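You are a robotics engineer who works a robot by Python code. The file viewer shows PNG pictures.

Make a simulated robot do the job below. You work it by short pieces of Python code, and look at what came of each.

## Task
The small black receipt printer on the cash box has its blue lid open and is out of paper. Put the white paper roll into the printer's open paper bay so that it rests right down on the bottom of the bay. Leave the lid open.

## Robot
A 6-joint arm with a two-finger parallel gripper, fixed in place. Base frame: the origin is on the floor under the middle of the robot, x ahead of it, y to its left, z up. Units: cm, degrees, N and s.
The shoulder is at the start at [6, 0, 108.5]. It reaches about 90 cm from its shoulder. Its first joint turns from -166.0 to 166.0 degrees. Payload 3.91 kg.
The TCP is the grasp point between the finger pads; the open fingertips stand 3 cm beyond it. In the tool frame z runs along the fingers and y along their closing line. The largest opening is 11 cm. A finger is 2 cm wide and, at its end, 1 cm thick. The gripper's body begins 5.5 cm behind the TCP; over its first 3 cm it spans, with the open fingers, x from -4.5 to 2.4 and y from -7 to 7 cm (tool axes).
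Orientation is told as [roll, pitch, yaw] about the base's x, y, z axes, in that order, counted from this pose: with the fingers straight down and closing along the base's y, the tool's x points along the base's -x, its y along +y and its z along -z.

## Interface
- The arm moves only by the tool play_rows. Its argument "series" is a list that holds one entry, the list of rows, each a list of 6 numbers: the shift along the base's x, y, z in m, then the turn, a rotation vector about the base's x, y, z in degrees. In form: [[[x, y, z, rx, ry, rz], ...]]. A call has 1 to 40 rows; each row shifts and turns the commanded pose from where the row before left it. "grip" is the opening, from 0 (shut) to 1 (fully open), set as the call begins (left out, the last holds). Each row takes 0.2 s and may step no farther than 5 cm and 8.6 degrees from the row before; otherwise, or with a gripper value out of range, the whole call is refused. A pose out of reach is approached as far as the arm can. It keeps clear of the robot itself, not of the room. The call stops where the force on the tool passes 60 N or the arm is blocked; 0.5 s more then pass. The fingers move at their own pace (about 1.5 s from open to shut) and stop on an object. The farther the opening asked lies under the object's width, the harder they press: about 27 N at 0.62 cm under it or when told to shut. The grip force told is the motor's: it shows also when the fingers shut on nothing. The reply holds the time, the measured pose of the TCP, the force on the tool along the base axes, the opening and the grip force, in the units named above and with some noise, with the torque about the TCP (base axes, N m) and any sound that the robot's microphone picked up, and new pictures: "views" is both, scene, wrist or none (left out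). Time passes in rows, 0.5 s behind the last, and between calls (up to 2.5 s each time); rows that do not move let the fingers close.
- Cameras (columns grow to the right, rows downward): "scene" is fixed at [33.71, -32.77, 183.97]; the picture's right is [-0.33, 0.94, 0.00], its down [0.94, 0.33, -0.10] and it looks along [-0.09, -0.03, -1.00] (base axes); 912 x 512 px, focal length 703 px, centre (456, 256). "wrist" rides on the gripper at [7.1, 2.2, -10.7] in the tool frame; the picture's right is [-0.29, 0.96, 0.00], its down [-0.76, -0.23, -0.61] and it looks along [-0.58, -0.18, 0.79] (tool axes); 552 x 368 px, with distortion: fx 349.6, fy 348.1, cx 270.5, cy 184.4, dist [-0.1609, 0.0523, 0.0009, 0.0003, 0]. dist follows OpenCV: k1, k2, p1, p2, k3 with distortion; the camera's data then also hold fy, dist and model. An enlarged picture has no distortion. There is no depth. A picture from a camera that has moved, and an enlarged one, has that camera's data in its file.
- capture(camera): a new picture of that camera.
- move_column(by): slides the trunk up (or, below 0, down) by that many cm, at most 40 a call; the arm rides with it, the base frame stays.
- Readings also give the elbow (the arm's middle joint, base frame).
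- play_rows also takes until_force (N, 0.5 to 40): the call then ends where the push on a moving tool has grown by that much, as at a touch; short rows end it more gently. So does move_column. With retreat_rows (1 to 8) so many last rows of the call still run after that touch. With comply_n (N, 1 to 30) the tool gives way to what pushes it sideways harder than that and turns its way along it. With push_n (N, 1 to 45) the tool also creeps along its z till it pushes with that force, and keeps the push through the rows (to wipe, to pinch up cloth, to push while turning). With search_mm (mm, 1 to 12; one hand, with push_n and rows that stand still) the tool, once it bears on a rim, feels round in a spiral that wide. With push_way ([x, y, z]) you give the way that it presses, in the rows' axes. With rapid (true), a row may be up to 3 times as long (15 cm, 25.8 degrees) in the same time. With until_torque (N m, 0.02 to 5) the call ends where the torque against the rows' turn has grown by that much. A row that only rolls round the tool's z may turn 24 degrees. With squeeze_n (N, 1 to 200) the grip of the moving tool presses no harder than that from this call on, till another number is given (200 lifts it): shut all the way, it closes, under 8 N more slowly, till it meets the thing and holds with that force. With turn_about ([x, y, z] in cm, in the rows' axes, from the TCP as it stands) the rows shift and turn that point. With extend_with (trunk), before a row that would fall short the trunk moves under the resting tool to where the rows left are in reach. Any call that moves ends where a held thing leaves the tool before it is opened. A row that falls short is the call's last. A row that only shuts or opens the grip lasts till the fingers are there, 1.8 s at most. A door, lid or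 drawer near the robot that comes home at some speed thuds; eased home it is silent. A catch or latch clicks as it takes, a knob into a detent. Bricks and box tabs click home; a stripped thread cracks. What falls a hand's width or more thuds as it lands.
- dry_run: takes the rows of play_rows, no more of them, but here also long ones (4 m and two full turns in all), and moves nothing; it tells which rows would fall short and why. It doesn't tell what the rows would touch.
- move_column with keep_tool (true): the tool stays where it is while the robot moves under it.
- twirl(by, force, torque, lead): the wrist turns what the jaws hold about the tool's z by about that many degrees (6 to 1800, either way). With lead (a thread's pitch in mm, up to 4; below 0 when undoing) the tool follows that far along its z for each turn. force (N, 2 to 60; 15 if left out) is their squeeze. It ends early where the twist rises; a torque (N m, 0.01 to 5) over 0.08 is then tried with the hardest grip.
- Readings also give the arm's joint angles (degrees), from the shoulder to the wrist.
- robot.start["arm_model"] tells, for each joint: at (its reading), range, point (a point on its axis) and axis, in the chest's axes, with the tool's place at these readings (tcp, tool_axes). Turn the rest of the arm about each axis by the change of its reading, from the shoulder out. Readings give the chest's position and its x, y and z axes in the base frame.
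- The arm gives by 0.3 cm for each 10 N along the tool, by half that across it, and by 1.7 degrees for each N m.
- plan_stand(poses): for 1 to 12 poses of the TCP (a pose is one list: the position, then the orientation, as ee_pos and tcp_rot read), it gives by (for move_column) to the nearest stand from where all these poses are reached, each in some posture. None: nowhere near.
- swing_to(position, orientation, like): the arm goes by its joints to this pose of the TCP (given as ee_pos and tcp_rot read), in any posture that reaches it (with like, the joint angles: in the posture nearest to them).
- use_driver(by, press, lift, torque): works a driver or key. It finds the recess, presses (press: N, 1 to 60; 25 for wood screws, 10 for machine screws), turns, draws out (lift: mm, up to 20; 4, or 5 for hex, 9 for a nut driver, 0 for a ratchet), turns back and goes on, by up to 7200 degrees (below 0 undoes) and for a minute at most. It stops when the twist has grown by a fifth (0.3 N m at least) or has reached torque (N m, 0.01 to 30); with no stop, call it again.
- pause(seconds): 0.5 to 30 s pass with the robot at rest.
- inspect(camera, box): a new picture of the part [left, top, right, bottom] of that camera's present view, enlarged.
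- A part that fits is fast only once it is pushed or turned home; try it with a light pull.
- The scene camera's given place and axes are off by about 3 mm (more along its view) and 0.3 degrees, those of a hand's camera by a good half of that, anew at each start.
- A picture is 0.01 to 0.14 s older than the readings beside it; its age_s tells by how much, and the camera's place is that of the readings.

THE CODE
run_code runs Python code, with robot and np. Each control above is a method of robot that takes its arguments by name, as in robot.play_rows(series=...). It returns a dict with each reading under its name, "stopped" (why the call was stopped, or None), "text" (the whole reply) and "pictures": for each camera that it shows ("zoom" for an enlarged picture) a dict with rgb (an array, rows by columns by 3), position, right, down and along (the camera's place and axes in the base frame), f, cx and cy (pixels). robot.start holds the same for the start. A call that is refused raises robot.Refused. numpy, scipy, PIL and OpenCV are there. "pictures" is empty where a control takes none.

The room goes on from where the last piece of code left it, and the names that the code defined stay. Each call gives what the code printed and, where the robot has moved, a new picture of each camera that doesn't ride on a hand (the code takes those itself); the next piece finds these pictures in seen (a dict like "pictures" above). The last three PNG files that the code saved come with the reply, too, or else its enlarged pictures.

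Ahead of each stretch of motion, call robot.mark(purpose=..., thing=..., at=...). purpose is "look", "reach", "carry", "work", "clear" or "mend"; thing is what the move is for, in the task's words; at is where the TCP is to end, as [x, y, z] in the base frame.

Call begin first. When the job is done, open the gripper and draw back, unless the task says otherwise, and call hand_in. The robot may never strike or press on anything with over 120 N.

Request:
begin()

```text
The code runs in /workdir/runs/start0.
time_s: 0.0
ee_pos: [11.91, -30.39, 121.33]
tcp_rot: [0.1, 0.1, -0.1]
ft_force: [-0.5, 0.5, 0.4]
ft_torque: [0.04, -0.01, 0.01]
gripper_width: 11.01
finger_force: 0.1
joint angles: [79.5, 0.0, 0.0, 90.1, 0.1, 89.8, -79.4]
elbow: [5.3, 3.32, 144.81]
trunk travel left (down, up): [-52.5, 6.5]
chest position: [0.36, -0.26, 108.52]
chest axes: [[1.0, 0.0001, -0.0025], [-0.0001, 1.0, 0.0025], [0.0025, -0.0025, 1.0]]
at 0 s; pictures: scene
```

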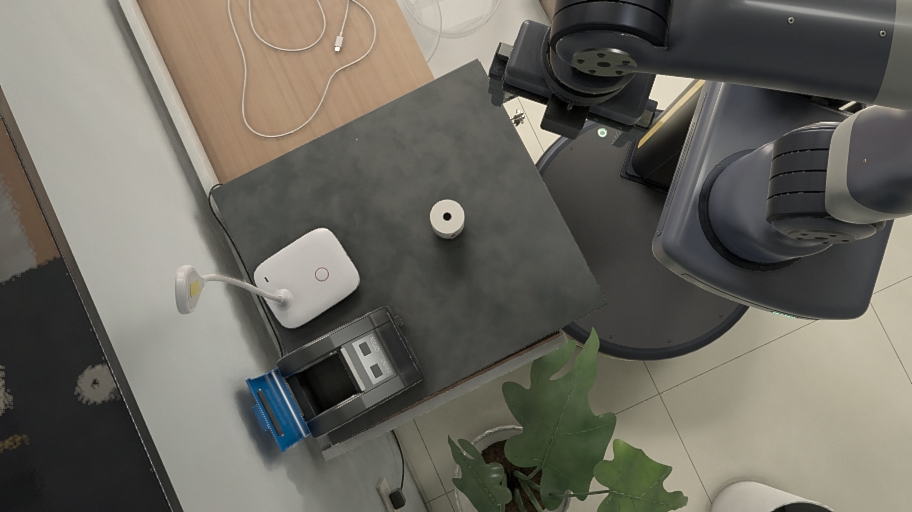

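```python
import json
print({k:(v if k!='pictures' else list(v)) for k,v in robot.start.items()})
s=robot.start['pictures']['scene']
print({k:v for k,v in s.items() if k!='rgb'})
r=robot.inspect(camera='scene',box=[230,290,440,470])
print({k:v for k,v in r['pictures']['zoom'].items() if k!='rgb'}, r['pictures']['zoom']['rgb'].shape)
from PIL import Image
Image.fromarray(r['pictures']['zoom']['rgb']).save('a.png'); zp=r['pictures']['zoom']
r=robot.inspect(camera='scene',box=[400,180,500,270])
Image.fromarray(r['pictures']['zoom']['rgb']).save('b.png'); zr=r['pictures']['zoom']
print({k:v for k,v in zr.items() if k!='rgb'}, zr['rgb'].shape)
r=robot.capture(camera='wrist')
w=r['pictures']['wrist'];Image.fromarray(w['rgb']).save('c.png')
print({k:v for k,v in w.items() if k!='rgb'})
```

```text
{'stopped': None, 'text': 'time_s: 0.0\nee_pos: [11.91, -30.39, 121.33]\ntcp_rot: [0.1, 0.1, -0.1]\nft_force: [-0.5, 0.5, 0.4]\nft_torque: [0.04, -0.01, 0.01]\ngripper_width: 11.01\nfinger_force: 0.1\njoint angles: [79.5, 0.0, 0.0, 90.1, 0.1, 89.8, -79.4]\nelbow: [5.3, 3.32, 144.81]\ntrunk travel left (down, up): [-52.5, 6.5]\nchest position: [0.36, -0.26, 108.52]\nchest axes: [[1.0, 0.0001, -0.0025], [-0.0001, 1.0, 0.0025], [0.0025, -0.0025, 1.0]]', 'time_s': 0.0, 'ee_pos': [11.91, -30.39, 121.33], 'tcp_rot': [0.1, 0.1, -0.1], 'ft_force': [-0.5, 0.5, 0.4], 'ft_torque': [0.04, -0.01, 0.01], 'gripper_width': 11.01, 'finger_force': 0.1, 'joint angles': [79.5, 0.0, 0.0, 90.1, 0.1, 89.8, -79.4], 'elbow': [5.3, 3.32, 144.81], 'trunk travel left (down, up)': [-52.5, 6.5], 'chest position': [0.36, -0.26, 108.52], 'chest axes': [[1.0, 0.0001, -0.0025], [-0.0001, 1.0, 0.0025], [0.0025, -0.0025, 1.0]], 'pictures': ['scene', 'wrist'], 'arm_model': {'at': [79.5, -0.03, 0.0, 90.14, 0.07, 89.79, -79.43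], 'range': [[-164.0, 164.0], [-84.0, 118.0], [0.0, 0.0], [2.0, 152.0], [-164.0, 164.0], [-115.0, 115.0], [-172.0, 172.0]], 'point': [[5.77, 0.23, -16.57], [5.73, 0.27, -0.01], [5.7, 0.31, 10.91], [5.08, 3.33, 36.38], [7.05, -7.24, 33.39], [11.21, -29.7, 33.41], [11.24, -29.73, 26.41]], 'axis': [[0.0025, -0.0025, -1.0], [0.9833, 0.1822, 0.002], [0.0, 0.0, 0.0], [0.9833, 0.1822, 0.002], [0.1822, -0.9833, 0.001], [0.9832, 0.1822, 0.0032], [0.004, -0.0041, -1.0]], 'slides': [False, False, False, False, False, False, False], 'tcp': [11.3, -29.79, 12.91], 'tool_axes': [[-1.0, 0.0013, -0.004], [0.0013, 1.0, -0.0041], [0.004, -0.0041, -1.0]]}}
{'position': array([ 33.71, -32.77, 183.97]), 'right': array([-0.3322,  0.9432,  0.    ]), 'down': array([ 0.9389,  0.3306, -0.0958]), 'along': array([-0.0904, -0.0318, -0.9954]), 'f': 703.4, 'cx': 456.0, 'cy': 256.0, 'age_s': 0.034}
{'position': array([ 33.71, -32.77, 183.97]), 'right': array([-0.3322,  0.9432,  0.    ]), 'down': array([ 0.9389,  0.3306, -0.0958]), 'along': array([-0.0904, -0.0318, -0.9954]), 'f': 2000.7, 'cx': 800.2, 'cy': -96.7, 'age_s': 0.034} (512, 912, 3)
{'position': array([ 33.71, -32.77, 183.97]), 'right': array([-0.3322,  0.9432,  0.    ]), 'down': array([ 0.9389,  0.3306, -0.0958]), 'along': array([-0.0904, -0.0318, -0.9954]), 'f': 4001.3, 'cx': 490.1, 'cy': 432.4, 'age_s': 0.034} (512, 912, 3)
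{'position': array([  4.69, -28.09, 131.87]), 'right': array([2.912e-01, 9.566e-01, 2.000e-04]), 'down': array([ 0.7601, -0.2315,  0.6071]), 'along': array([ 0.5808, -0.1766, -0.7946]), 'f': 349.6, 'cx': 270.5, 'cy': 184.4, 'fy': 348.1, 'dist': array([-0.1609,  0.0523,  0.0009,  0.0003,  0.    ]), 'model': 'radial', 'age_s': 0.04}
at 0 s; pictures: a.png, b.png, c.png
```

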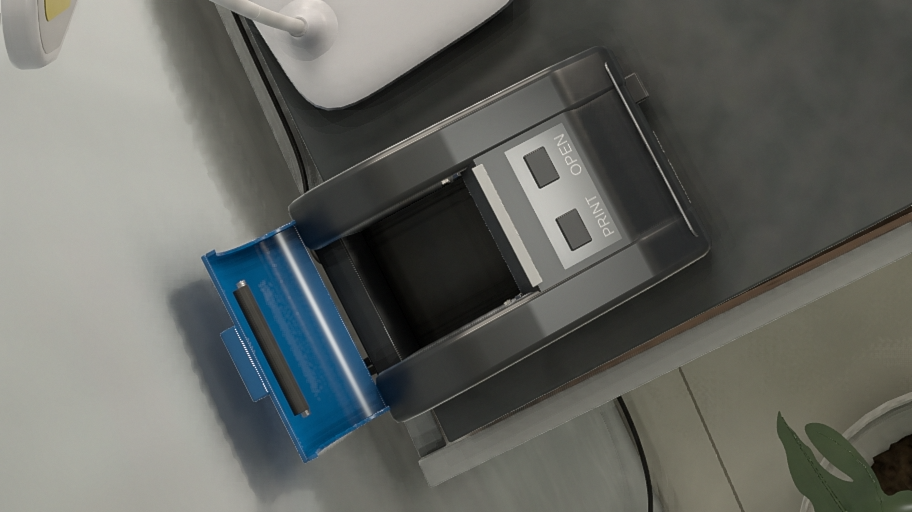

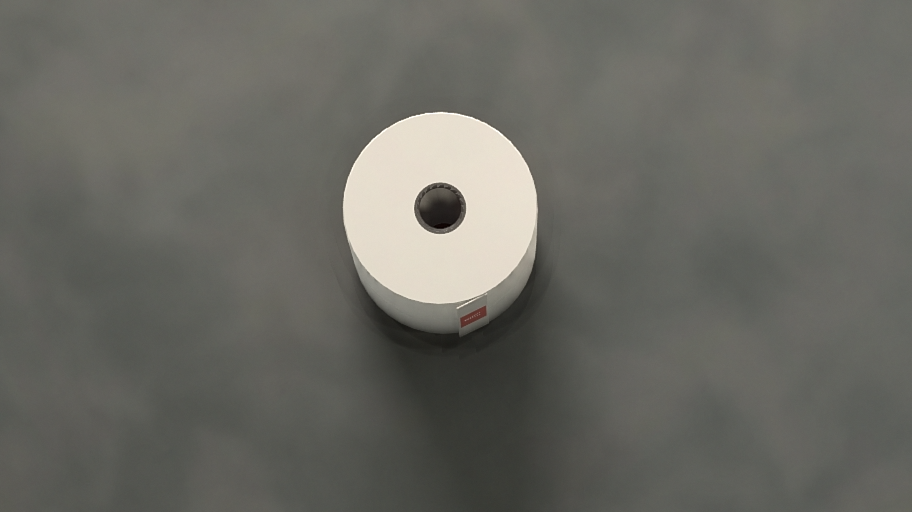

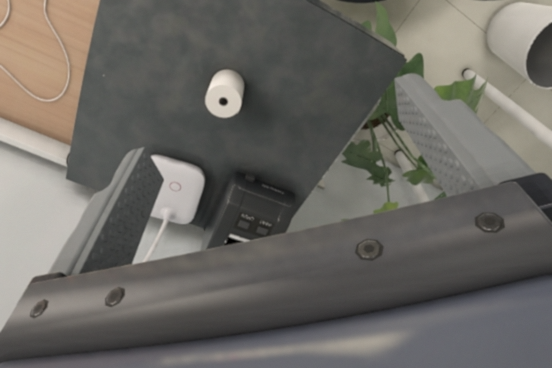

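```python
def zoom(cam,box,name):
    r=robot.inspect(camera=cam,box=box); z=r['pictures']['zoom']
    Image.fromarray(z['rgb']).save(name); print(name,{k:v for k,v in z.items() if k!='rgb'},z['rgb'].shape); return z
w1=zoom('wrist',[180,55,280,135],'a.png')
w2=zoom('wrist',[190,160,320,260],'b.png')
w3=zoom('wrist',[40,0,440,270],'c.png')
def ray(c,u,v):
    d=np.array(c['along'])+np.array(c['right'])*(u-c['cx'])/c['f']+np.array(c['down'])*(v-c['cy'])/c.get('fy',c['f'])
    return np.array(c['position'],float),d/np.linalg.norm(d)
def atz(c,u,v,z):
    p,d=ray(c,u,v); return p+d*(z-p[2])/d[2]
def tri(*obs):
    A=np.zeros((3,3));b=np.zeros(3);R=[ray(*o) for o in obs]
    for p,d in R:
        M=np.eye(3)-np.outer(d,d);A+=M;b+=M@p
    x=np.linalg.solve(A,b)
    return x,[float(np.linalg.norm(np.cross(x-p,d))) for p,d in R]
def proj(c,P):
    q=np.array(P)-c['position']; z=q@c['along']
    return np.array([c['cx']+c['f']*(q@c['right'])/z,c['cy']+c.get('fy',c['f'])*(q@c['down'])/z])
```

```text
a.png {'position': array([  4.69, -28.09, 131.87]), 'right': array([2.912e-01, 9.566e-01, 2.000e-04]), 'down': array([ 0.7601, -0.2315,  0.6071]), 'along': array([ 0.5808, -0.1766, -0.7946]), 'f': 1536.1, 'cx': 460.4, 'cy': 591.1, 'age_s': 0.04} (372, 552, 3)
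b.png {'position': array([  4.69, -28.09, 131.87]), 'right': array([2.912e-01, 9.566e-01, 2.000e-04]), 'down': array([ 0.7601, -0.2315,  0.6071]), 'along': array([ 0.5808, -0.1766, -0.7946]), 'f': 1278.4, 'cx': 334.1, 'cy': 90.3, 'age_s': 0.04} (372, 552, 3)
c.png {'position': array([  4.69, -28.09, 131.87]), 'right': array([2.912e-01, 9.566e-01, 2.000e-04]), 'down': array([ 0.7601, -0.2315,  0.6071]), 'along': array([ 0.5808, -0.1766, -0.7946]), 'f': 434.2, 'cx': 321.3, 'cy': 256.9, 'age_s': 0.04} (372, 552, 3)
at 0 s; pictures: a.png, b.png, c.png
```

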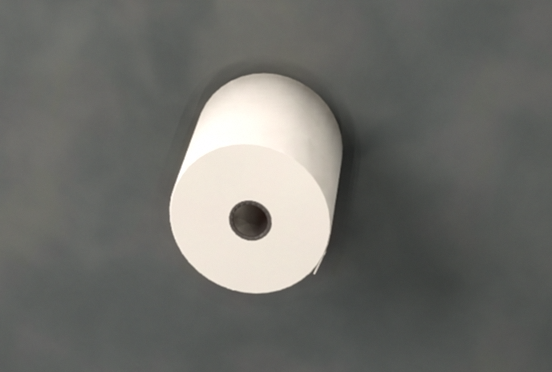

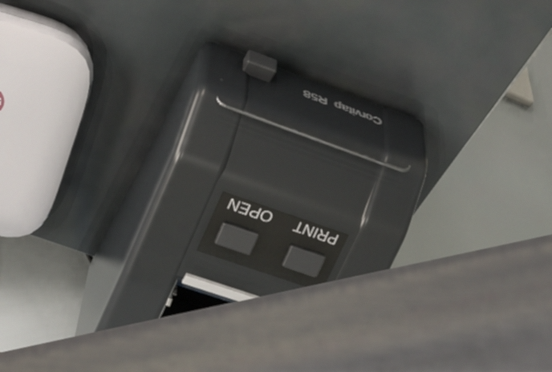

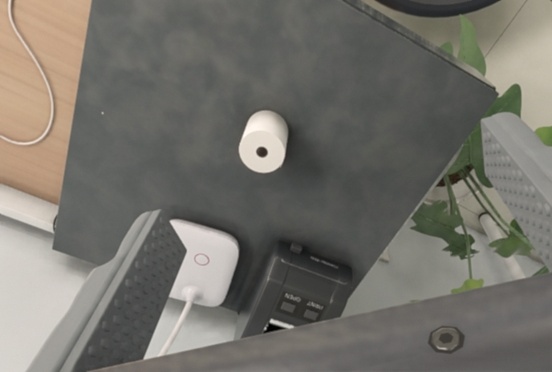

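```python
S=robot.start['pictures']['scene']
print('roll top',tri((zr,440,208),(w1,250.5,220.5)))
print('open btn',tri((zp,541.5,167),(w2,236,237)))
print('print btn',tri((zp,574.5,230),(w2,304,261)))
print('speck',tri((S,356,139),(w3,102,113)))
print('box corner',tri((S,606,304),(w3,497,91)))
print('box corner',tri((S,216,186),(w3,53,249)))
print('lamp btn',tri((S,321.5,274),(w3,202,259)))
print('cutter end',tri((zp,478,166),(w2,186,276)))
z1=zoom('scene',[280,330,380,430],'a.png')
a=z1['rgb'].astype(float)/255
Image.fromarray((np.clip(a*2.5,0,1)**0.6*255).astype('uint8')).save('b.png')
```

```text
roll top (array([ 20.49572818, -38.88722463,  90.50431044]), [0.26799784990522285, 0.2679978499052251])
open btn (array([ 40.6072902 , -43.15046348,  91.62567508]), [0.30020153249355797, 0.30020153249356435])
print btn (array([ 42.79278426, -40.74854206,  91.68818044]), [0.3020425427447984, 0.30204254274480397])
speck (array([ 13.3930448 , -55.27610824,  85.04752345]), [0.2584495731425048, 0.258449573142493])
box corner (array([ 23.99172217, -13.70768315,  83.27082907]), [0.22451220122160892, 0.22451220122160867])
box corner (array([ 26.64335178, -71.15877357,  86.29502699]), [0.11898686791769525, 0.11898686791770306])
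lamp btn (array([ 33.31482982, -52.77048678,  87.08692731]), [0.2488806599642516, 0.24888065996426725])
cutter end (array([ 41.46588606, -45.75873437,  92.42740259]), [0.2622614726164005, 0.2622614726164219])
a.png {'position': array([ 33.71, -32.77, 183.97]), 'right': array([-0.3322,  0.9432,  0.    ]), 'down': array([ 0.9389,  0.3306, -0.0958]), 'along': array([-0.0904, -0.0318, -0.9954]), 'f': 3601.2, 'cx': 1101.1, 'cy': -378.9, 'age_s': 0.034} (512, 912, 3)
at 0 s; pictures: a.png, b.png
```

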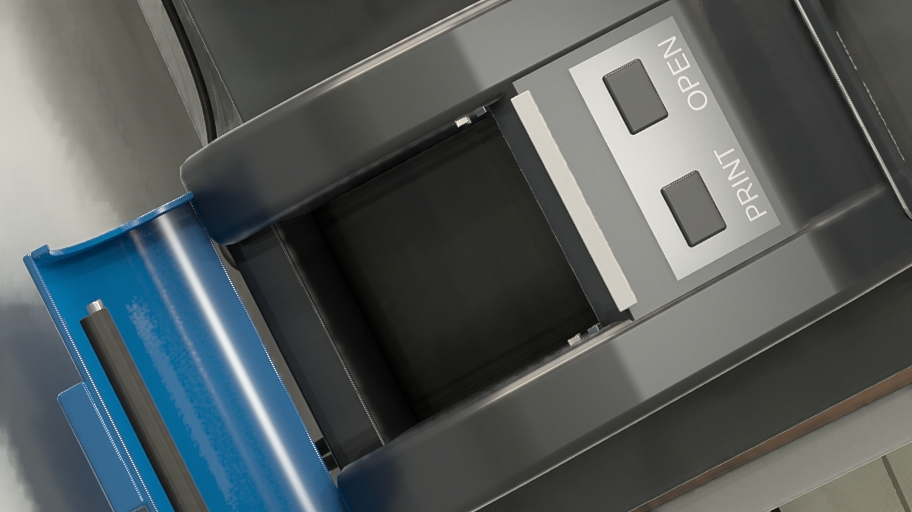

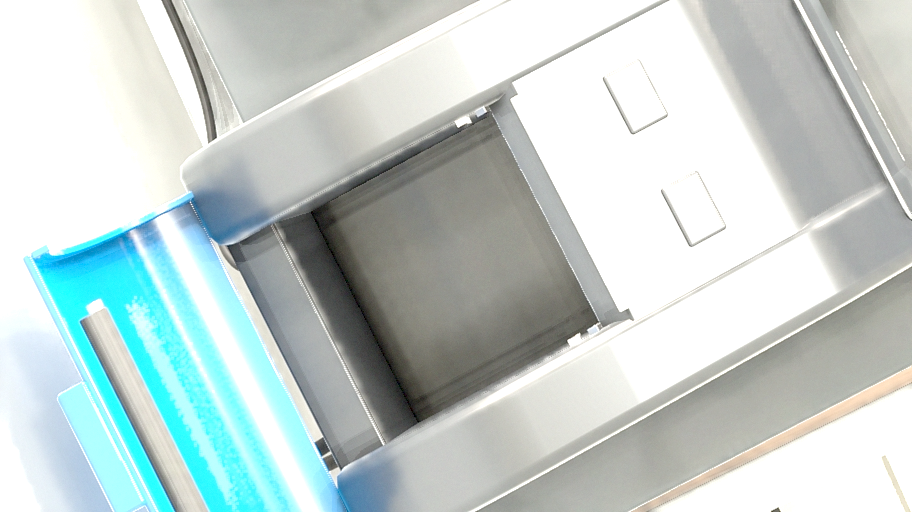

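```python
np.set_printoptions(precision=2,suppress=True)
p1=atz(z1,493,110,91.5);p2=atz(z1,600,325,91.5)
a_=(p2-p1)/np.linalg.norm(p2-p1);print(p1,p2,a_,np.degrees(np.arctan2(a_[1],a_[0])))
p1=atz(z1,275,225,90.5);p2=atz(z1,383,443,90.5)
a_=(p2-p1)/np.linalg.norm(p2-p1);print(p1,p2,a_,np.degrees(np.arctan2(a_[1],a_[0])))
th=np.radians(46);A=np.array([np.cos(th),np.sin(th),0]);B=np.array([np.sin(th),-np.cos(th),0]);O=np.array([45.5,-46.,0])
def ab(P):return np.array([(P-O)@A,(P-O)@B,P[2]])
for n,c,u,v,zs in [('front L',z1,493,110,[90.5,91.5]),('front R',z1,600,325,[90.5,91.5]),('cut L',z1,512,97,[92.4]),('cut R',z1,621,311,[92.4]),('backtop L',z1,275,225,[89,90.5,92]),('backtop R',z1,383,443,[89,90.5,92]),('floor L',z1,313,213,[85.5,87]),('floor R',z1,418,421,[85.5,87]),('lid hinge L',zp,293,224,[90,92]),('lid hinge R',zp,388,410,[90,92]),('lid top L',zp,203,257,[96,98,100]),('lid top R',zp,306,461,[96,98,100]),('platen L',zp,240,284,[96,98,100]),('platen R',zp,304,414,[96,98,100]),('lamp head',S,188,288,[105,115,125]),('lamp foot',S,285,297,[88])]:
    print(n,[ab(atz(c,u,v,z)) for z in zs])
z2=zoom('scene',[240,350,330,460],'a.png')
z3=zoom('scene',[470,0,680,150],'b.png')
z4=zoom('scene',[295,335,375,420],'c.png')
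a=z4['rgb'].astype(float)/255
Image.fromarray((np.clip(a*3,0,1)**0.7*255).astype('uint8')).save('c.png')
```

```text
[ 42.25 -46.18  91.5 ] [ 46.42 -41.74  91.5 ] [0.68 0.73 0.  ] 46.78412871203331
[ 46.95 -50.58  90.5 ] [ 51.18 -46.04  90.5 ] [0.68 0.73 0.  ] 47.011089664482256
front L [array([-2.42, -2.05, 90.5 ]), array([-2.38, -2.21, 91.5 ])]
front R [array([ 3.72, -2.13, 90.5 ]), array([ 3.7, -2.3, 91.5])]
cut L [array([-2.42, -2.93, 92.4 ])]
cut R [array([ 3.6 , -3.07, 92.4 ])]
backtop L [array([-2.35,  4.57, 89.  ]), array([-2.29,  4.22, 90.5 ]), array([-2.23,  3.87, 92.  ])]
backtop R [array([ 3.96,  4.46, 89.  ]), array([ 3.92,  4.11, 90.5 ]), array([ 3.87,  3.76, 92.  ])]
floor L [array([-2.31,  4.34, 85.5 ]), array([-2.26,  4.  , 87.  ])]
floor R [array([ 3.95,  4.19, 85.5 ]), array([ 3.91,  3.85, 87.  ])]
lid hinge L [array([-3.93,  6.05, 90.  ]), array([-3.81,  5.55, 92.  ])]
lid hinge R [array([ 5.7 ,  5.75, 90.  ]), array([ 5.61,  5.25, 92.  ])]
lid top L [array([-4.06,  8.64, 96.  ]), array([-3.94,  8.04, 98.  ]), array([ -3.81,   7.44, 100.  ])]
lid top R [array([ 5.79,  8.34, 96.  ]), array([ 5.69,  7.75, 98.  ]), array([  5.59,   7.15, 100.  ])]
platen L [array([-2.29,  7.69, 96.  ]), array([-2.21,  7.12, 98.  ]), array([ -2.13,   6.54, 100.  ])]
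platen R [array([ 3.96,  7.57, 96.  ]), array([ 3.9 ,  6.99, 98.  ]), array([  3.84,   6.42, 100.  ])]
lamp head [array([-15.72,   7.45, 105.  ]), array([-13.56,   4.27, 115.  ]), array([-11.4 ,   1.09, 125.  ])]
lamp foot [array([-12.35,   1.54,  88.  ])]
a.png {'position': array([ 33.71, -32.77, 183.97]), 'right': array([-0.33,  0.94,  0.  ]), 'down': array([ 0.94,  0.33, -0.1 ]), 'along': array([-0.09, -0.03, -1.  ]), 'f': 3273.8, 'cx': 1251.9, 'cy': -437.5, 'age_s': 0.034} (512, 912, 3)
b.png {'position': array([ 33.71, -32.77, 183.97]), 'right': array([-0.33,  0.94,  0.  ]), 'down': array([ 0.94,  0.33, -0.1 ]), 'along': array([-0.09, -0.03, -1.  ]), 'f': 2400.8, 'cx': 49.8, 'cy': 873.8, 'age_s': 0.034} (512, 912, 3)
c.png {'position': array([ 33.71, -32.77, 183.97]), 'right': array([-0.33,  0.94,  0.  ]), 'down': array([ 0.94,  0.33, -0.1 ]), 'along': array([-0.09, -0.03, -1.  ]), 'f': 4236.7, 'cx': 1184.8, 'cy': -475.9, 'age_s': 0.034} (512, 912, 3)
at 0 s; pictures: a.png, b.png, c.png
```

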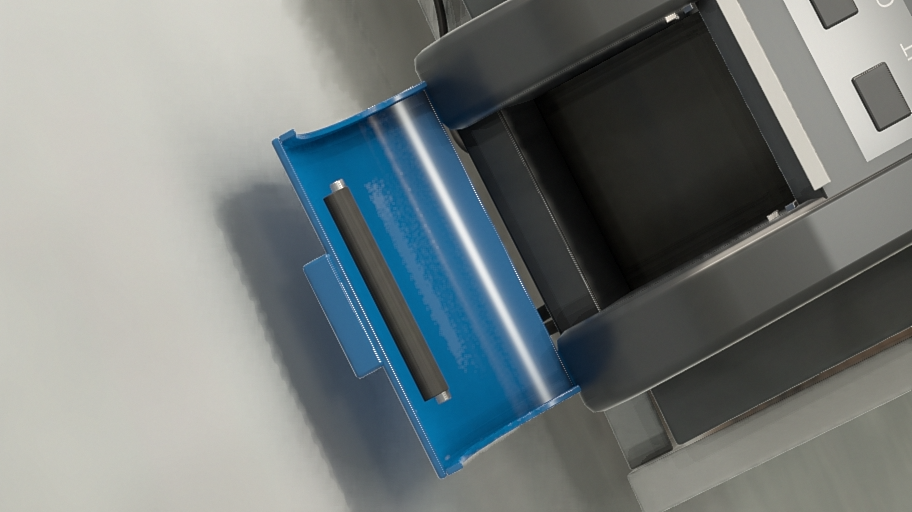

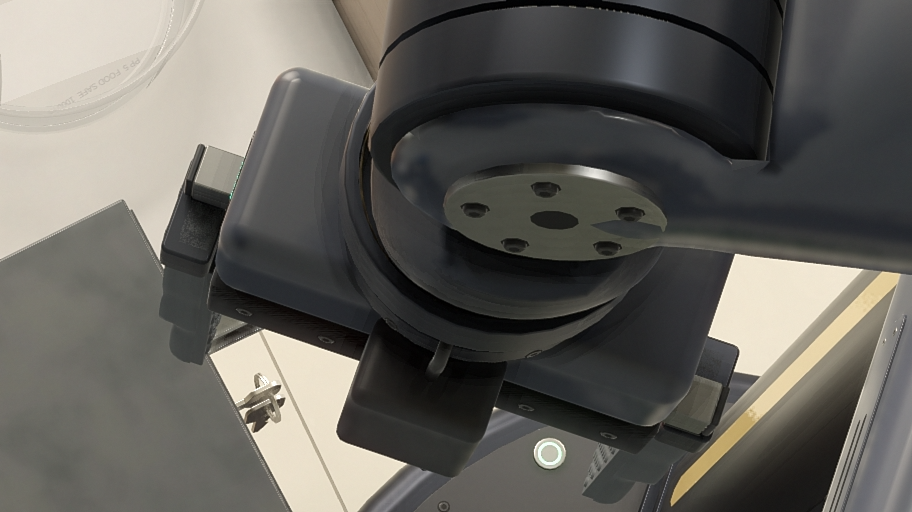

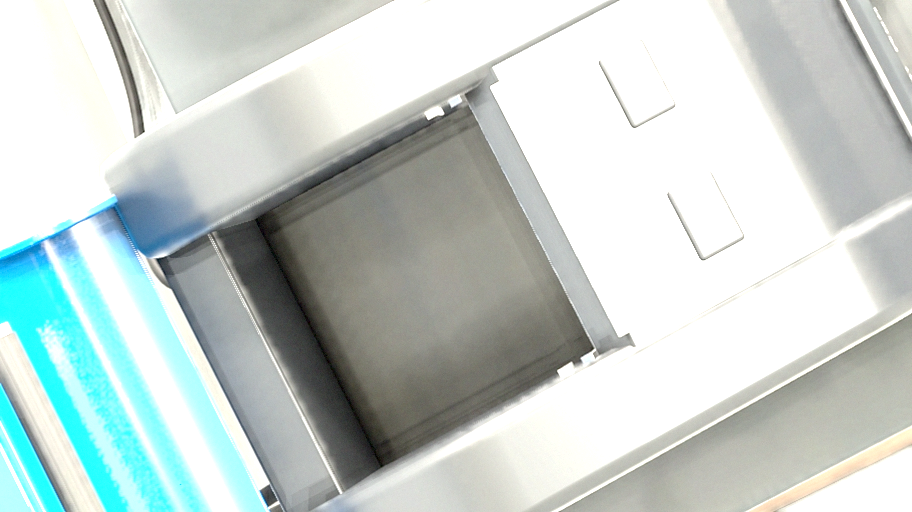

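```python
from scipy.spatial.transform import Rotation as Ro, Slerp
from scipy.optimize import least_squares
M=robot.start['arm_model']
CH=np.array(robot.start['chest position']);CA=np.array(robot.start['chest axes']).T
R0=np.diag([-1.,1,-1])
def rot2R(r): return Ro.from_euler('xyz',r,degrees=True).as_matrix()@R0
def R2rot(R): return Ro.from_matrix(R@R0.T).as_euler('xyz',degrees=True)
def fk(q,dz=0):
    R=np.eye(3);t=np.zeros(3);pts=[]
    for i in range(7):
        ax=np.array(M['axis'][i]);p=np.array(M['point'][i])
        pts.append(CH+[0,0,dz]+CA@(R@p+t))
        if np.linalg.norm(ax)<.5: continue
        Ri=Ro.from_rotvec(ax/np.linalg.norm(ax)*np.radians(q[i]-M['at'][i])).as_matrix()
        t=t+R@(p-Ri@p);R=R@Ri
    return CH+[0,0,dz]+CA@(R@np.array(M['tcp'])+t),CA@R@np.array(M['tool_axes']).T,pts
idx=[0,1,3,4,5,6]
def ik(P,R,q0,dz=0):
    def f(x):
        q=np.zeros(7);q[idx]=x;p,r,_=fk(q,dz)
        return np.r_[p-P,20*Ro.from_matrix(r@R.T).as_rotvec()]
    s=least_squares(f,np.array(q0)[idx]);q=np.zeros(7);q[idx]=s.x;return q,np.linalg.norm(s.fun)
def Rgrip(head,elev):
    # head: heading of fingers (deg), elev: how far below level (90 = straight down); camera side up
    h=np.array([np.cos(np.radians(head)),np.sin(np.radians(head)),0]);e=np.radians(elev)
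    z=h*np.cos(e)-np.array([0,0,1])*np.sin(e);x=h*np.sin(e)+np.array([0,0,1])*np.cos(e)
    return np.c_[x,np.cross(z,x),z]
def interp(P0,Ra,P1,Rb,n):
    sl=Slerp([0,1],Ro.from_matrix([Ra,Rb]))
    return [(P0+(P1-P0)*t,sl(t).as_matrix()) for t in np.linspace(0,1,n+1)[1:]]
q0=np.array(M['at']);print(fk(q0)[:2])
roll=np.array([20.5,-38.9,88.1])
for head in [10,25,47,70]:
    Rg=Rgrip(head,20);Pg=roll-Rg[:,2]*2.5
    q=q0
    print('head',head)
    for i,(P,R) in enumerate(interp(np.array(robot.start['ee_pos']),R0,Pg-Rg[:,2]*6+[0,0,2],Rg,16)):
        q,e=ik(P,R,q)
        if i%2: print('  ',q,round(e,2),fk(q)[2][5])
    q,e=ik(Pg,Rg,q);print(' grasp',q,e)
    Rp=Rgrip(47,110)
    for i,(P,R) in enumerate(interp(Pg+[0,0,5],Rg,np.array([46.8,-46.1,103]),Rp,8)):
        q,e=ik(P,R,q)
        if i%2: print('  ',q,round(e,2),fk(q)[2][5])
```

```text
(array([ 11.7 , -30.08, 121.33]), array([[-1.,  0.,  0.],
       [ 0.,  1., -0.],
       [-0., -0., -1.]]))
head 10
   [ 81.13  10.12   0.    86.81   2.7   95.07 -63.53] 0.0 [ 11.7  -35.98 137.82]
   [ 84.27  19.58   0.    84.1    7.64  99.42 -48.87] 0.0 [ 10.21 -41.08 132.94]
   [ 88.03  28.57   0.    81.86  14.21 102.43 -34.52] 0.0 [  7.65 -45.16 127.36]
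   [ 92.05  36.78   0.    80.5   21.95 103.65 -20.28] 0.0 [  4.37 -47.83 121.38]
   [ 96.1   43.99   0.    80.36  30.42 102.69  -6.34] 0.0 [  0.87 -48.87 115.33]
   [99.94 50.08  0.   81.63 39.26 99.39  6.86] 0.0 [ -2.38 -48.32 109.56]
   [103.31  55.03   0.    84.29  48.33  93.82  18.85] 0.0 [ -4.9  -46.43 104.39]
   [105.89  58.94   0.    88.12  57.9   86.34  29.35] 0.0 [ -6.33 -43.63 100.03]
 grasp [99.15 63.39  0.   90.63 64.32 80.08 24.84] 2.2057877304624997e-14
   [84.36 45.22  0.   91.09 54.17 65.56 41.1 ] 0.0 [ 10.49 -44.53 109.9 ]
   [68.48 41.04  0.   82.43 31.42 56.42 63.64] 0.0 [ 23.69 -44.64 116.89]
   [53.79 44.94  0.   66.86  2.65 62.63 86.46] 0.0 [ 37.79 -43.28 121.12]
   [ 42.01  56.48   0.    43.61 -20.26  80.87  94.41] 0.0 [ 51.59 -40.97 122.26]
head 25
   [ 80.07  10.27   0.    86.56   1.12  94.71 -63.83] 0.0 [ 12.39 -35.97 137.87]
   [ 82.27  20.1    0.    83.07   4.58  99.31 -49.57] 0.0 [ 11.7  -41.32 133.13]
   [ 85.22  29.65   0.    79.52   9.81 103.23 -35.62] 0.0 [  9.93 -45.97 127.75]
   [ 88.56  38.59   0.    76.32  16.46 105.96 -21.57] 0.0 [  7.33 -49.53 121.95]
   [ 92.06  46.66   0.    73.9   24.16 106.98  -7.34] 0.0 [  4.22 -51.77 115.99]
   [ 95.53  53.65   0.    72.65  32.49 105.87   6.75] 0.0 [  1.   -52.58 110.18]
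   [ 98.76  59.44   0.    72.79  41.   102.4   20.19] 0.0 [ -1.93 -52.05 104.79]
   [101.53  64.03   0.    74.37  49.49  96.64  32.49] 0.0 [ -4.2  -50.42 100.02]
 grasp [96.15 66.75  0.   79.7  53.55 89.07 28.24] 3.265531325709232e-14
   [83.07 49.16  0.   82.47 46.01 75.09 42.05] 0.0 [ 11.96 -48.32 110.01]
   [68.34 44.01  0.   76.74 28.29 64.4  61.06] 0.0 [ 24.71 -46.89 117.  ]
   [53.97 46.39  0.   64.14  2.95 66.39 82.9 ] 0.0 [ 38.26 -44.22 121.19]
   [ 42.01  56.48   0.    43.61 -20.26  80.87  94.41] 0.0 [ 51.59 -40.97 122.26]
head 47
   [ 78.51  10.33   0.    86.39  -0.92  93.98 -64.35] 0.0 [ 13.38 -35.84 137.93]
   [ 79.31  20.51   0.    82.14   0.54  98.65 -50.81] 0.0 [ 13.89 -41.32 133.35]
   [ 81.04  30.71   0.    77.12   3.85 103.49 -37.78] 0.0 [ 13.42 -46.48 128.19]
   [ 83.32  40.59   0.    71.66   8.77 108.09 -24.62] 0.0 [ 12.06 -51.   122.59]
   [ 85.93  49.91   0.    66.19  15.16 111.9  -10.88] 0.0 [  9.98 -54.61 116.76]
   [ 88.69  58.44   0.    61.14  22.79 114.3    3.59] 0.0 [  7.4  -57.15 110.91]
   [ 91.45  65.97   0.    56.99  31.22 114.67  18.51] 0.0 [  4.61 -58.54 105.27]
   [ 94.06  72.31   0.    54.17  39.78 112.6   33.19] 0.0 [  1.92 -58.83 100.02]
 grasp [ 90.34  72.33   0.    64.16  40.84 103.16  28.62] 3.4117143600375214e-14
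   [79.87 55.04  0.   70.   36.16 88.53 40.94] 0.0 [ 15.57 -53.04 110.07]
   [67.24 48.48  0.   68.29 23.48 75.33 57.31] 0.0 [ 26.95 -49.69 117.06]
   [53.87 48.63  0.   60.03  2.59 71.84 78.31] 0.0 [ 39.22 -45.38 121.22]
   [ 42.01  56.48   0.    43.61 -20.26  80.87  94.41] 0.0 [ 51.59 -40.97 122.26]
head 70
   [ 76.87  10.15   0.    86.51  -2.75  93.01 -64.97] 0.0 [ 14.37 -35.51 137.98]
   [ 76.2   20.43   0.    81.96  -3.19  97.36 -52.26] 0.0 [ 16.12 -40.83 133.52]
   [ 76.62  31.     0.    76.06  -1.79 102.61 -40.39] 0.0 [ 17.06 -46.11 128.52]
   [ 77.75  41.59   0.    69.01   1.19 108.48 -28.7 ] 0.0 [ 17.18 -51.1  123.09]
   [ 79.36  52.01   0.    61.03   5.73 114.62 -16.53] 0.0 [ 16.53 -55.59 117.36]
   [ 81.27  62.16   0.    52.33  11.97 120.55  -3.2 ] 0.0 [ 15.21 -59.4  111.49]
   [ 83.35  71.96   0.    43.13  20.13 125.64  11.89] 0.0 [ 13.37 -62.4  105.66]
   [ 85.49  81.36   0.    33.62  30.16 129.1   28.99] 0.0 [ 11.18 -64.51 100.03]
 grasp [ 83.24  78.02   0.    49.91  28.32 116.85  23.46] 6.197607320516224e-12
   [ 75.41  60.86   0.    57.98  26.78 101.29  36.99] 0.0 [ 20.78 -56.42 110.01]
   [65.18 53.03  0.   59.78 18.11 85.64 53.03] 0.0 [ 30.05 -51.8  116.99]
   [53.37 50.99  0.   55.77  1.35 77.29 74.09] 0.0 [ 40.51 -46.29 121.18]
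   [ 42.01  56.48   0.    43.61 -20.26  80.87  94.41] 0.0 [ 51.59 -40.97 122.26]
at 0 s; pictures: none, as the robot has not moved
```

```python
f1=zoom('wrist',[40,130,200,290],'a.png')
f2=zoom('wrist',[380,55,540,215],'b.png')
import cv2
from scipy import ndimage as ndi
# roll top circle in scene zoom
g=zr['rgb'].astype(float).mean(2)
pts=[]
for t in np.radians(np.arange(150,390,5)):
    rs=np.arange(80,110,.25);v=ndi.map_coordinates(g,[208+rs*np.sin(t),440+rs*np.cos(t)],order=1)
    k=np.argmin(np.gradient(v));pts.append(atz(zr,440+rs[k]*np.cos(t),208+rs[k]*np.sin(t),90.5)[:2])
pts=np.array(pts);s=least_squares(lambda x:np.linalg.norm(pts-x[:2],axis=1)-x[2],[20.5,-39,2.2]);print(s.x,np.abs(s.fun).max())
# wrist: top centre and base
print('wrist top',atz(w1,250.5,220.5,90.5), 'dia',np.linalg.norm(atz(w1,169,215,90.5)-atz(w1,331,222,90.5)))
c=atz(w1,250.5,220.5,90.5)
im=cv2.resize(w1['rgb'],None,fx=2,fy=2,interpolation=cv2.INTER_CUBIC)
for z in [90.5,84.8]:
    for t in np.radians(np.arange(0,360,6)):
        u=proj(w1,[c[0]+2.25*np.cos(t),c[1]+2.25*np.sin(t),z])*2+.5;cv2.circle(im,(int(u[0]),int(u[1])),1,(255,0,0),-1)
Image.fromarray(im).save('c.png')
```

```text
a.png {'position': array([  4.69, -28.09, 131.87]), 'right': array([0.29, 0.96, 0.  ]), 'down': array([ 0.76, -0.23,  0.61]), 'along': array([ 0.58, -0.18, -0.79]), 'f': 747.4, 'cx': 619.6, 'cy': 126.2, 'age_s': 0.04} (372, 552, 3)
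b.png {'position': array([  4.69, -28.09, 131.87]), 'right': array([0.29, 0.96, 0.  ]), 'down': array([ 0.76, -0.23,  0.61]), 'along': array([ 0.58, -0.18, -0.79]), 'f': 727.9, 'cx': -116.5, 'cy': 302.5, 'age_s': 0.04} (372, 552, 3)
[ 20.62 -38.62   2.32] 0.13749748262207406
wrist top [ 20.41 -39.14  90.5 ] dia 4.618991560683386
at 0 s; pictures: a.png, b.png, c.png
```

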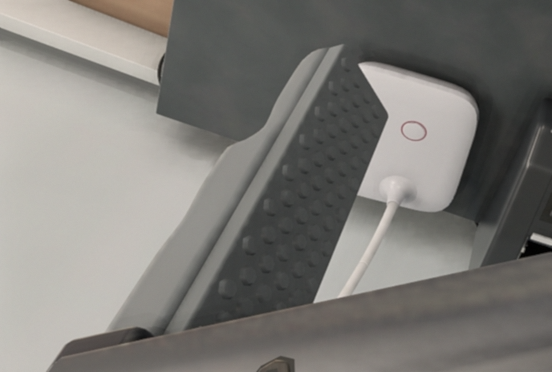

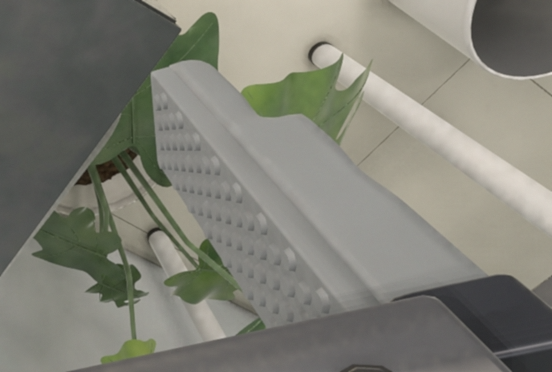

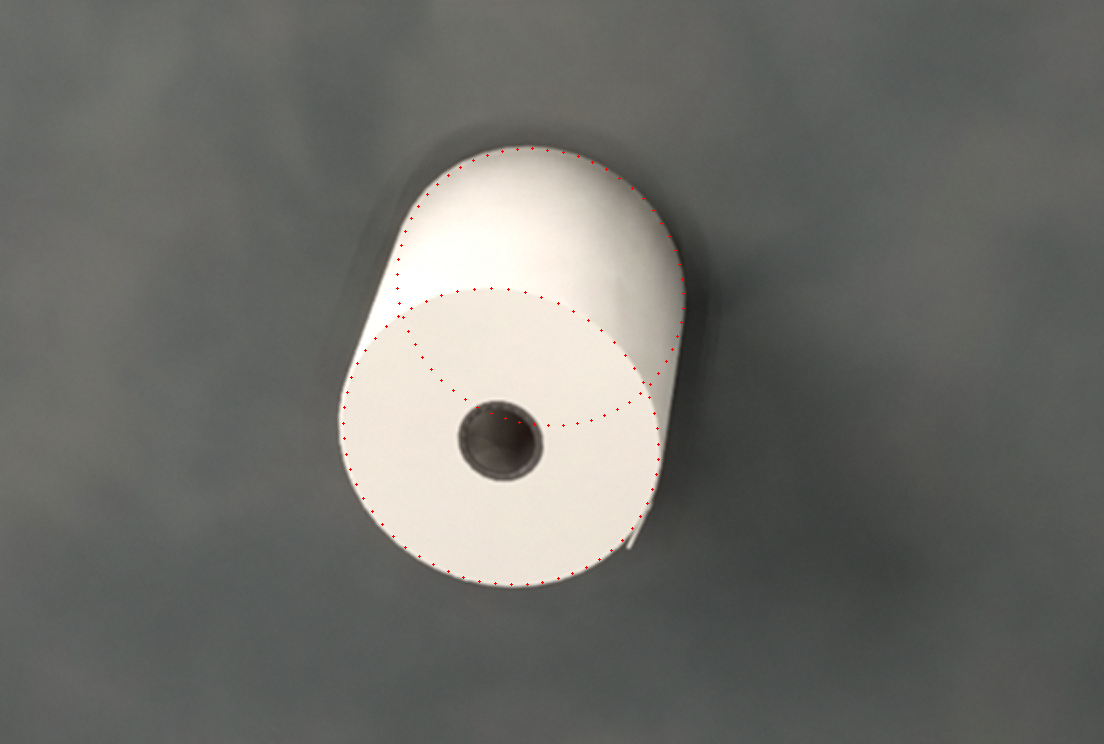

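```python
Ps=np.array(robot.start['ee_pos']);Rs=rot2R(robot.start['tcp_rot'])
def tool_hit(c,u,v,P,R,axis,val):
    p,d=ray(c,u,v);p=R.T@(p-P);d=R.T@d
    return p+d*(val-p[axis])/d[axis]
for n,(u,v) in dict(tipnear=(345,44),tipfar=(388,117),root=(183,330)).items(): print('L',n,tool_hit(f1,u,v,Ps,Rs,1,-5.5))
for n,(u,v) in dict(tipnear=(151,73),tipfar=(158,168),root=(340,312)).items(): print('R',n,tool_hit(f2,u,v,Ps,Rs,1,5.5))
for (u,v) in [(151,73),(185,60),(212,66),(240,92),(260,116),(302,115),(358,167),(410,205),(485,275)]: print(tool_hit(f2,u,v,Ps,Rs,0,1.0))
def rows_from(poses,P0,Ra):
    rows=[]
    for P,R in poses:
        rows.append(list((P-P0)/100)+list(Ro.from_matrix(R@Ra.T).as_rotvec(degrees=True)));P0,Ra=P,R
    return [[float(x) for x in r] for r in rows]
head=20;Rg=Rgrip(head,20)
hv=np.array([np.cos(np.radians(head)),np.sin(np.radians(head)),0])
tip=np.array([20.45,-38.95,88.1])+hv*0.6
Pg=tip-3*Rg[:,2];Ppre=Pg-Rg[:,2]*5.5
print(Pg,Ppre)
n=26
sl=Slerp([0,1],Ro.from_matrix([Rs,Rg]))
def ease(t,k=0.2):
    # trapezoid speed
    v=1/(1-k)
    return v*t*t/(2*k) if t<k else (1-v*(1-t)**2/(2*k) if t>1-k else v*(t-k/2))
C1=Ps+[0,-6,-10];C2=Ppre-Rg[:,2]*3+[0,0,7]
poses=[]
for t in np.linspace(0,1,n+1)[1:]:
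    s=ease(t,.15);P=(1-s)**3*Ps+3*(1-s)**2*s*C1+3*(1-s)*s*s*C2+s**3*Ppre
    poses.append((P,sl(s).as_matrix()))
rows=rows_from(poses,Ps,Rs);rr=np.array(rows);print(np.linalg.norm(rr[:,:3],axis=1).max(),np.linalg.norm(rr[:,3:],axis=1).max())
q=q0
for P,R in poses[1::2]:
    q,e=ik(P,R,q);pt=fk(q)[2]
    low=min((P+R@np.array(x))[2] for x in [(1,6.5,3),(-1,6.5,3),(1,-6.5,3),(-1,-6.5,3),(-4.5,7,-5.5),(-4.5,-7,-5.5)])
    print(P,q,pt[5],pt[3],round(low,1))
print(robot.dry_run(series=[rows])['text'])
```

```text
L tipnear [ 1.16 -5.5   2.81]
L tipfar [-0.77 -5.5   2.75]
L root [ 1.18 -5.5  -4.4 ]
R tipnear [1.43 5.5  2.22]
R tipfar [-0.54  5.5   2.27]
R root [ 1.36  5.5  -4.55]
[1.   5.74 3.17]
[1.   6.41 3.32]
[1.   6.71 2.75]
[1.   6.73 1.47]
[1.   6.68 0.5 ]
[1.   7.18 0.2 ]
[ 1.    7.16 -1.53]
[ 1.    7.24 -2.6 ]
[ 1.    7.21 -4.09]
[ 18.36 -39.71  89.13] [ 13.51 -41.48  91.01]
0.016432767663476202 7.3979999558117315
[ 11.91 -30.81 120.63] [ 79.32   2.65   0.    88.85   0.01  90.82 -76.13] [ 12.05 -31.62 141.11] [  5.84   1.3  145.  ] 117.4
[ 11.89 -32.06 118.49] [ 80.29   8.76   0.    86.69   0.84  93.4  -67.81] [ 12.12 -35.21 138.75] [  6.52  -2.53 144.93] 114.5
[ 11.83 -33.65 115.64] [ 82.1   16.79   0.    83.58   2.99  96.72 -57.49] [ 11.6  -39.75 135.21] [  7.13  -7.56 144.21] 110.9
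[ 11.77 -35.18 112.74] [ 84.31  24.72   0.    80.27   6.15  99.88 -47.38] [ 10.47 -43.94 131.23] [  7.32 -12.42 142.82] 107.4
[ 11.72 -36.63 109.81] [ 86.74  32.36   0.    76.97  10.2  102.69 -37.24] [  8.8  -47.56 126.89] [  7.05 -16.91 140.85] 104.1
[ 11.7  -37.94 106.88] [ 89.28  39.54   0.    73.95  15.04 104.89 -26.92] [  6.72 -50.45 122.34] [  6.34 -20.85 138.48] 101.0
[ 11.74 -39.1  103.99] [ 91.84  46.06   0.    71.54  20.54 106.17 -16.41] [  4.4  -52.47 117.69] [  5.31 -24.11 135.92] 98.2
[ 11.86 -40.08 101.16] [ 94.35  51.77   0.    70.07  26.55 106.23  -5.87] [  2.01 -53.52 113.1 ] [  4.05 -26.65 133.38] 95.8
[ 12.07 -40.84  98.42] [ 96.76  56.54   0.    69.87  32.83 104.84   4.4 ] [ -0.26 -53.58 108.72] [  2.7  -28.5  131.07] 93.7
[ 12.4  -41.34  95.81] [ 98.97  60.26   0.    71.17  39.21 101.89  14.03] [ -2.23 -52.65 104.68] [  1.38 -29.74 129.16] 91.9
[ 12.86 -41.57  93.35] [100.92  62.95   0.    74.08  45.64  97.44  22.67] [ -3.72 -50.8  101.1 ] [  0.2  -30.48 127.73] 90.3
[ 13.33 -41.53  91.57] [102.17  64.34   0.    77.39  50.7   93.13  28.46] [ -4.44 -48.82  98.73] [ -0.56 -30.79 126.97] 89.0
[ 13.51 -41.48  91.01] [102.53  64.68   0.    78.69  52.43  91.55  30.21] [ -4.59 -48.07  98.02] [ -0.78 -30.86 126.78] 88.7
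every row is in reach
at 0 s; pictures: scene
```

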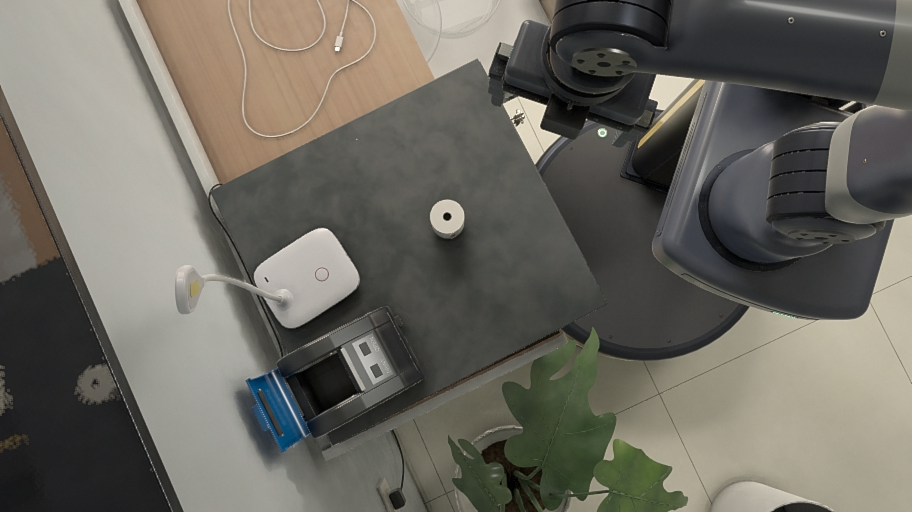

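```python
t1=zoom('scene',[340,0,580,135],'a.png')
im=S['rgb'].copy()
for P,R in poses[::3]+[(Pg,Rg)]:
    for x,c in [((0,0,3),(255,0,0)),((0,0,-20.5),(0,0,255)),((-4.5,7,-7),(0,160,0)),((-4.5,-7,-7),(0,160,0))]:
        u=proj(S,P+R@np.array(x));cv2.circle(im,(int(u[0]),int(u[1])),2,c,-1)
Image.fromarray(im).save('b.png')
for z in [0,30,60,75,90]: print(z,atz(S,440,30,z),atz(S,470,35,z),atz(S,410,20,z))
print(proj(S,[-4.6,-48,93]))
```

```text
a.png {'position': array([ 33.71, -32.77, 183.97]), 'right': array([-0.33,  0.94,  0.  ]), 'down': array([ 0.94,  0.33, -0.1 ]), 'along': array([-0.09, -0.03, -1.  ]), 'f': 2667.5, 'cx': 440.8, 'cy': 970.9, 'age_s': 0.034} (512, 912, 3)
0 [-39.62 -63.18   0.  ] [-41.   -55.05   0.  ] [-39.57 -71.81   0.  ]
30 [-27.66 -58.23  30.  ] [-28.82 -51.42  30.  ] [-27.62 -65.44  30.  ]
60 [-15.71 -53.27  60.  ] [-16.63 -47.78  60.  ] [-15.67 -59.08  60.  ]
75 [ -9.73 -50.79  75.  ] [-10.54 -45.97  75.  ] [ -9.7  -55.89  75.  ]
90 [ -3.75 -48.31  90.  ] [ -4.45 -44.15  90.  ] [ -3.72 -52.71  90.  ]
[443.8   15.66]
at 0 s; pictures: a.png, b.png
```

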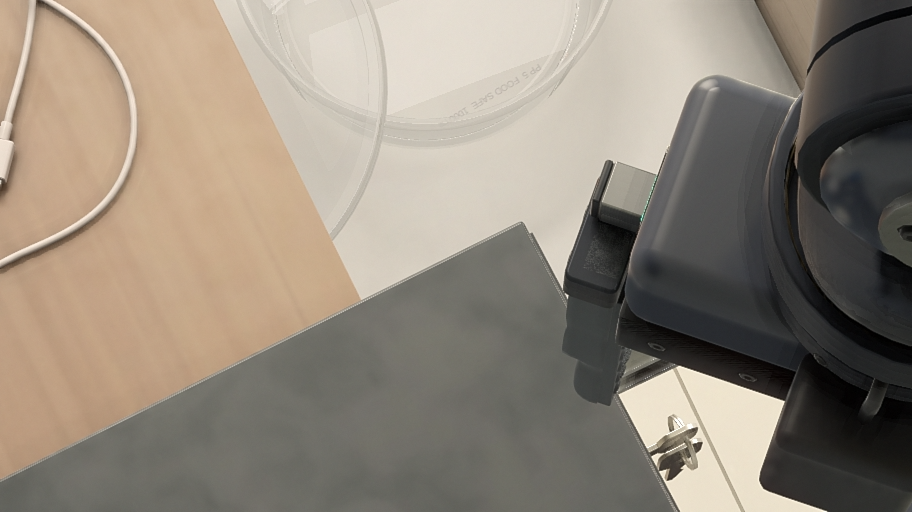

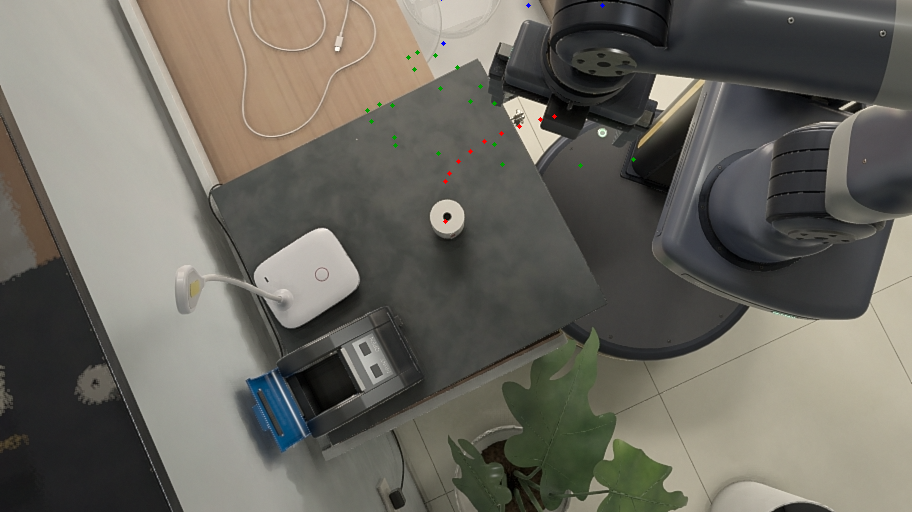

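```python
robot.mark(purpose='reach',thing='white paper roll',at=[float(x) for x in Pg])
r=robot.play_rows(series=[rows],grip=0.66,views='both')
print(r['text']);cmdP,cmdR=Ppre.copy(),Rg.copy()
W1=r['pictures']['wrist'];Image.fromarray(W1['rgb']).save('a.png')
P1=np.array(r['ee_pos']);R1=rot2R(r['tcp_rot'])
print(P1-cmdP,Ro.from_matrix(R1@cmdR.T).as_rotvec(degrees=True))
w4=zoom('wrist',[130,0,400,200],'b.png')
```

```text
time_s: 6.3
ee_pos: [13.37, -41.42, 91.01]
tcp_rot: [-0.5, 70.2, -160.2]
ft_force: [0.6, -0.3, -0.7]
ft_torque: [0.0, -0.01, 0.02]
gripper_width: 7.28
finger_force: 0.1
joint angles: [102.9, 64.3, 0.0, 79.5, 52.0, 91.7, 29.6]
elbow: [-0.81, -30.94, 126.65]
joints allow a turn about the tool's z of: [140.0, -200.0]
trunk travel left (down, up): [-52.5, 6.5]
chest position: [0.28, -0.41, 108.56]
chest axes: [[1.0, -0.0001, -0.0021], [0.0001, 1.0, 0.0033], [0.0021, -0.0033, 1.0]]
[-0.14  0.06  0.  ] [ 0.23 -0.13  0.27]
b.png {'position': array([  6.83, -45.9 , 101.22]), 'right': array([ 0.24, -0.93, -0.28]), 'down': array([-0.86, -0.07, -0.51]), 'along': array([ 0.45,  0.36, -0.82]), 'f': 604.3, 'cx': 286.8, 'cy': 344.4, 'age_s': 0.043} (372, 552, 3)
at 6 s; pictures: scene, a.png, b.png
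```

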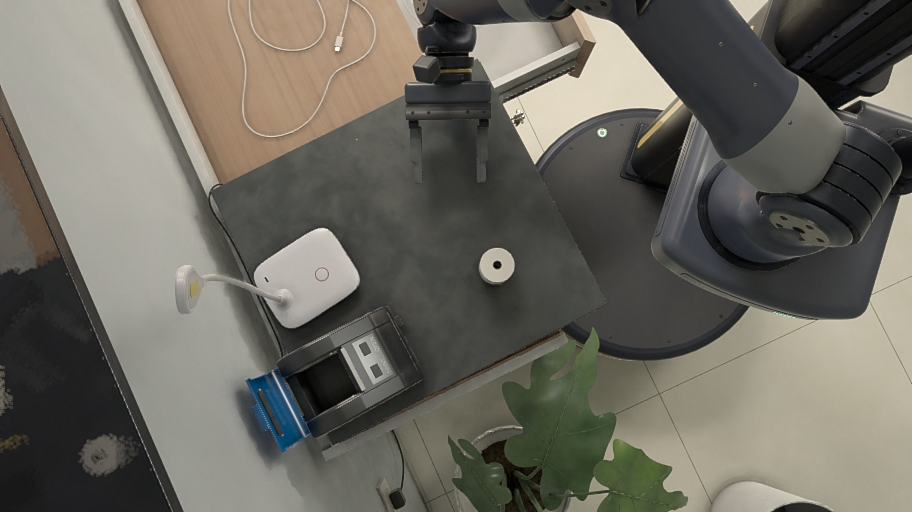

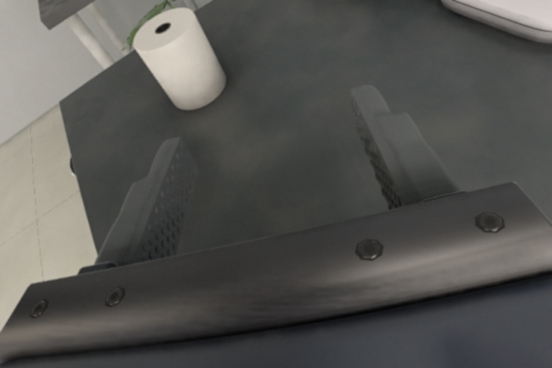

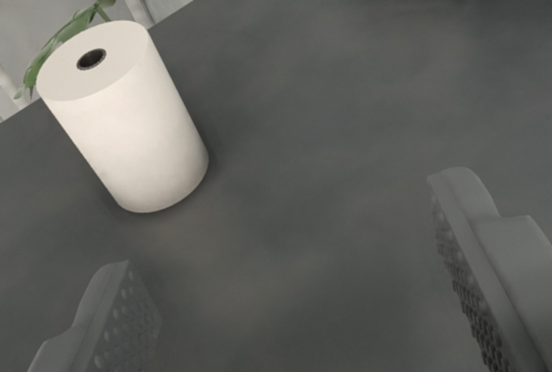

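```python
S2=seen['scene']
zr2=zoom('scene',[447,220,547,310],'a.png')
w5=zoom('wrist',[110,0,260,120],'b.png')
z5=zoom('scene',[390,60,530,200],'c.png')
z1b=robot.inspect(camera='scene',box=[280,330,380,430])['pictures']['zoom']
print('printer shift px',cv2.phaseCorrelate(z1['rgb'].mean(2).astype('float32'),z1b['rgb'].mean(2).astype('float32')))
```

```text
a.png {'position': array([ 33.71, -32.77, 183.97]), 'right': array([-0.33,  0.94,  0.  ]), 'down': array([ 0.94,  0.33, -0.1 ]), 'along': array([-0.09, -0.03, -1.  ]), 'f': 4001.3, 'cx': 222.8, 'cy': 204.8, 'age_s': 0.037} (512, 912, 3)
b.png {'position': array([  6.83, -45.9 , 101.22]), 'right': array([ 0.24, -0.93, -0.28]), 'down': array([-0.86, -0.07, -0.51]), 'along': array([ 0.45,  0.36, -0.82]), 'f': 959.3, 'cx': 529.0, 'cy': 550.9, 'age_s': 0.043} (372, 552, 3)
c.png {'position': array([ 33.71, -32.77, 183.97]), 'right': array([-0.33,  0.94,  0.  ]), 'down': array([ 0.94,  0.33, -0.1 ]), 'along': array([-0.09, -0.03, -1.  ]), 'f': 2572.3, 'cx': 441.4, 'cy': 716.8, 'age_s': 0.037} (512, 912, 3)
printer shift px ((0.00033633045597980527, 0.003057994091875571), 0.9908891764779886)
at 6 s; pictures: a.png, b.png, c.png
```

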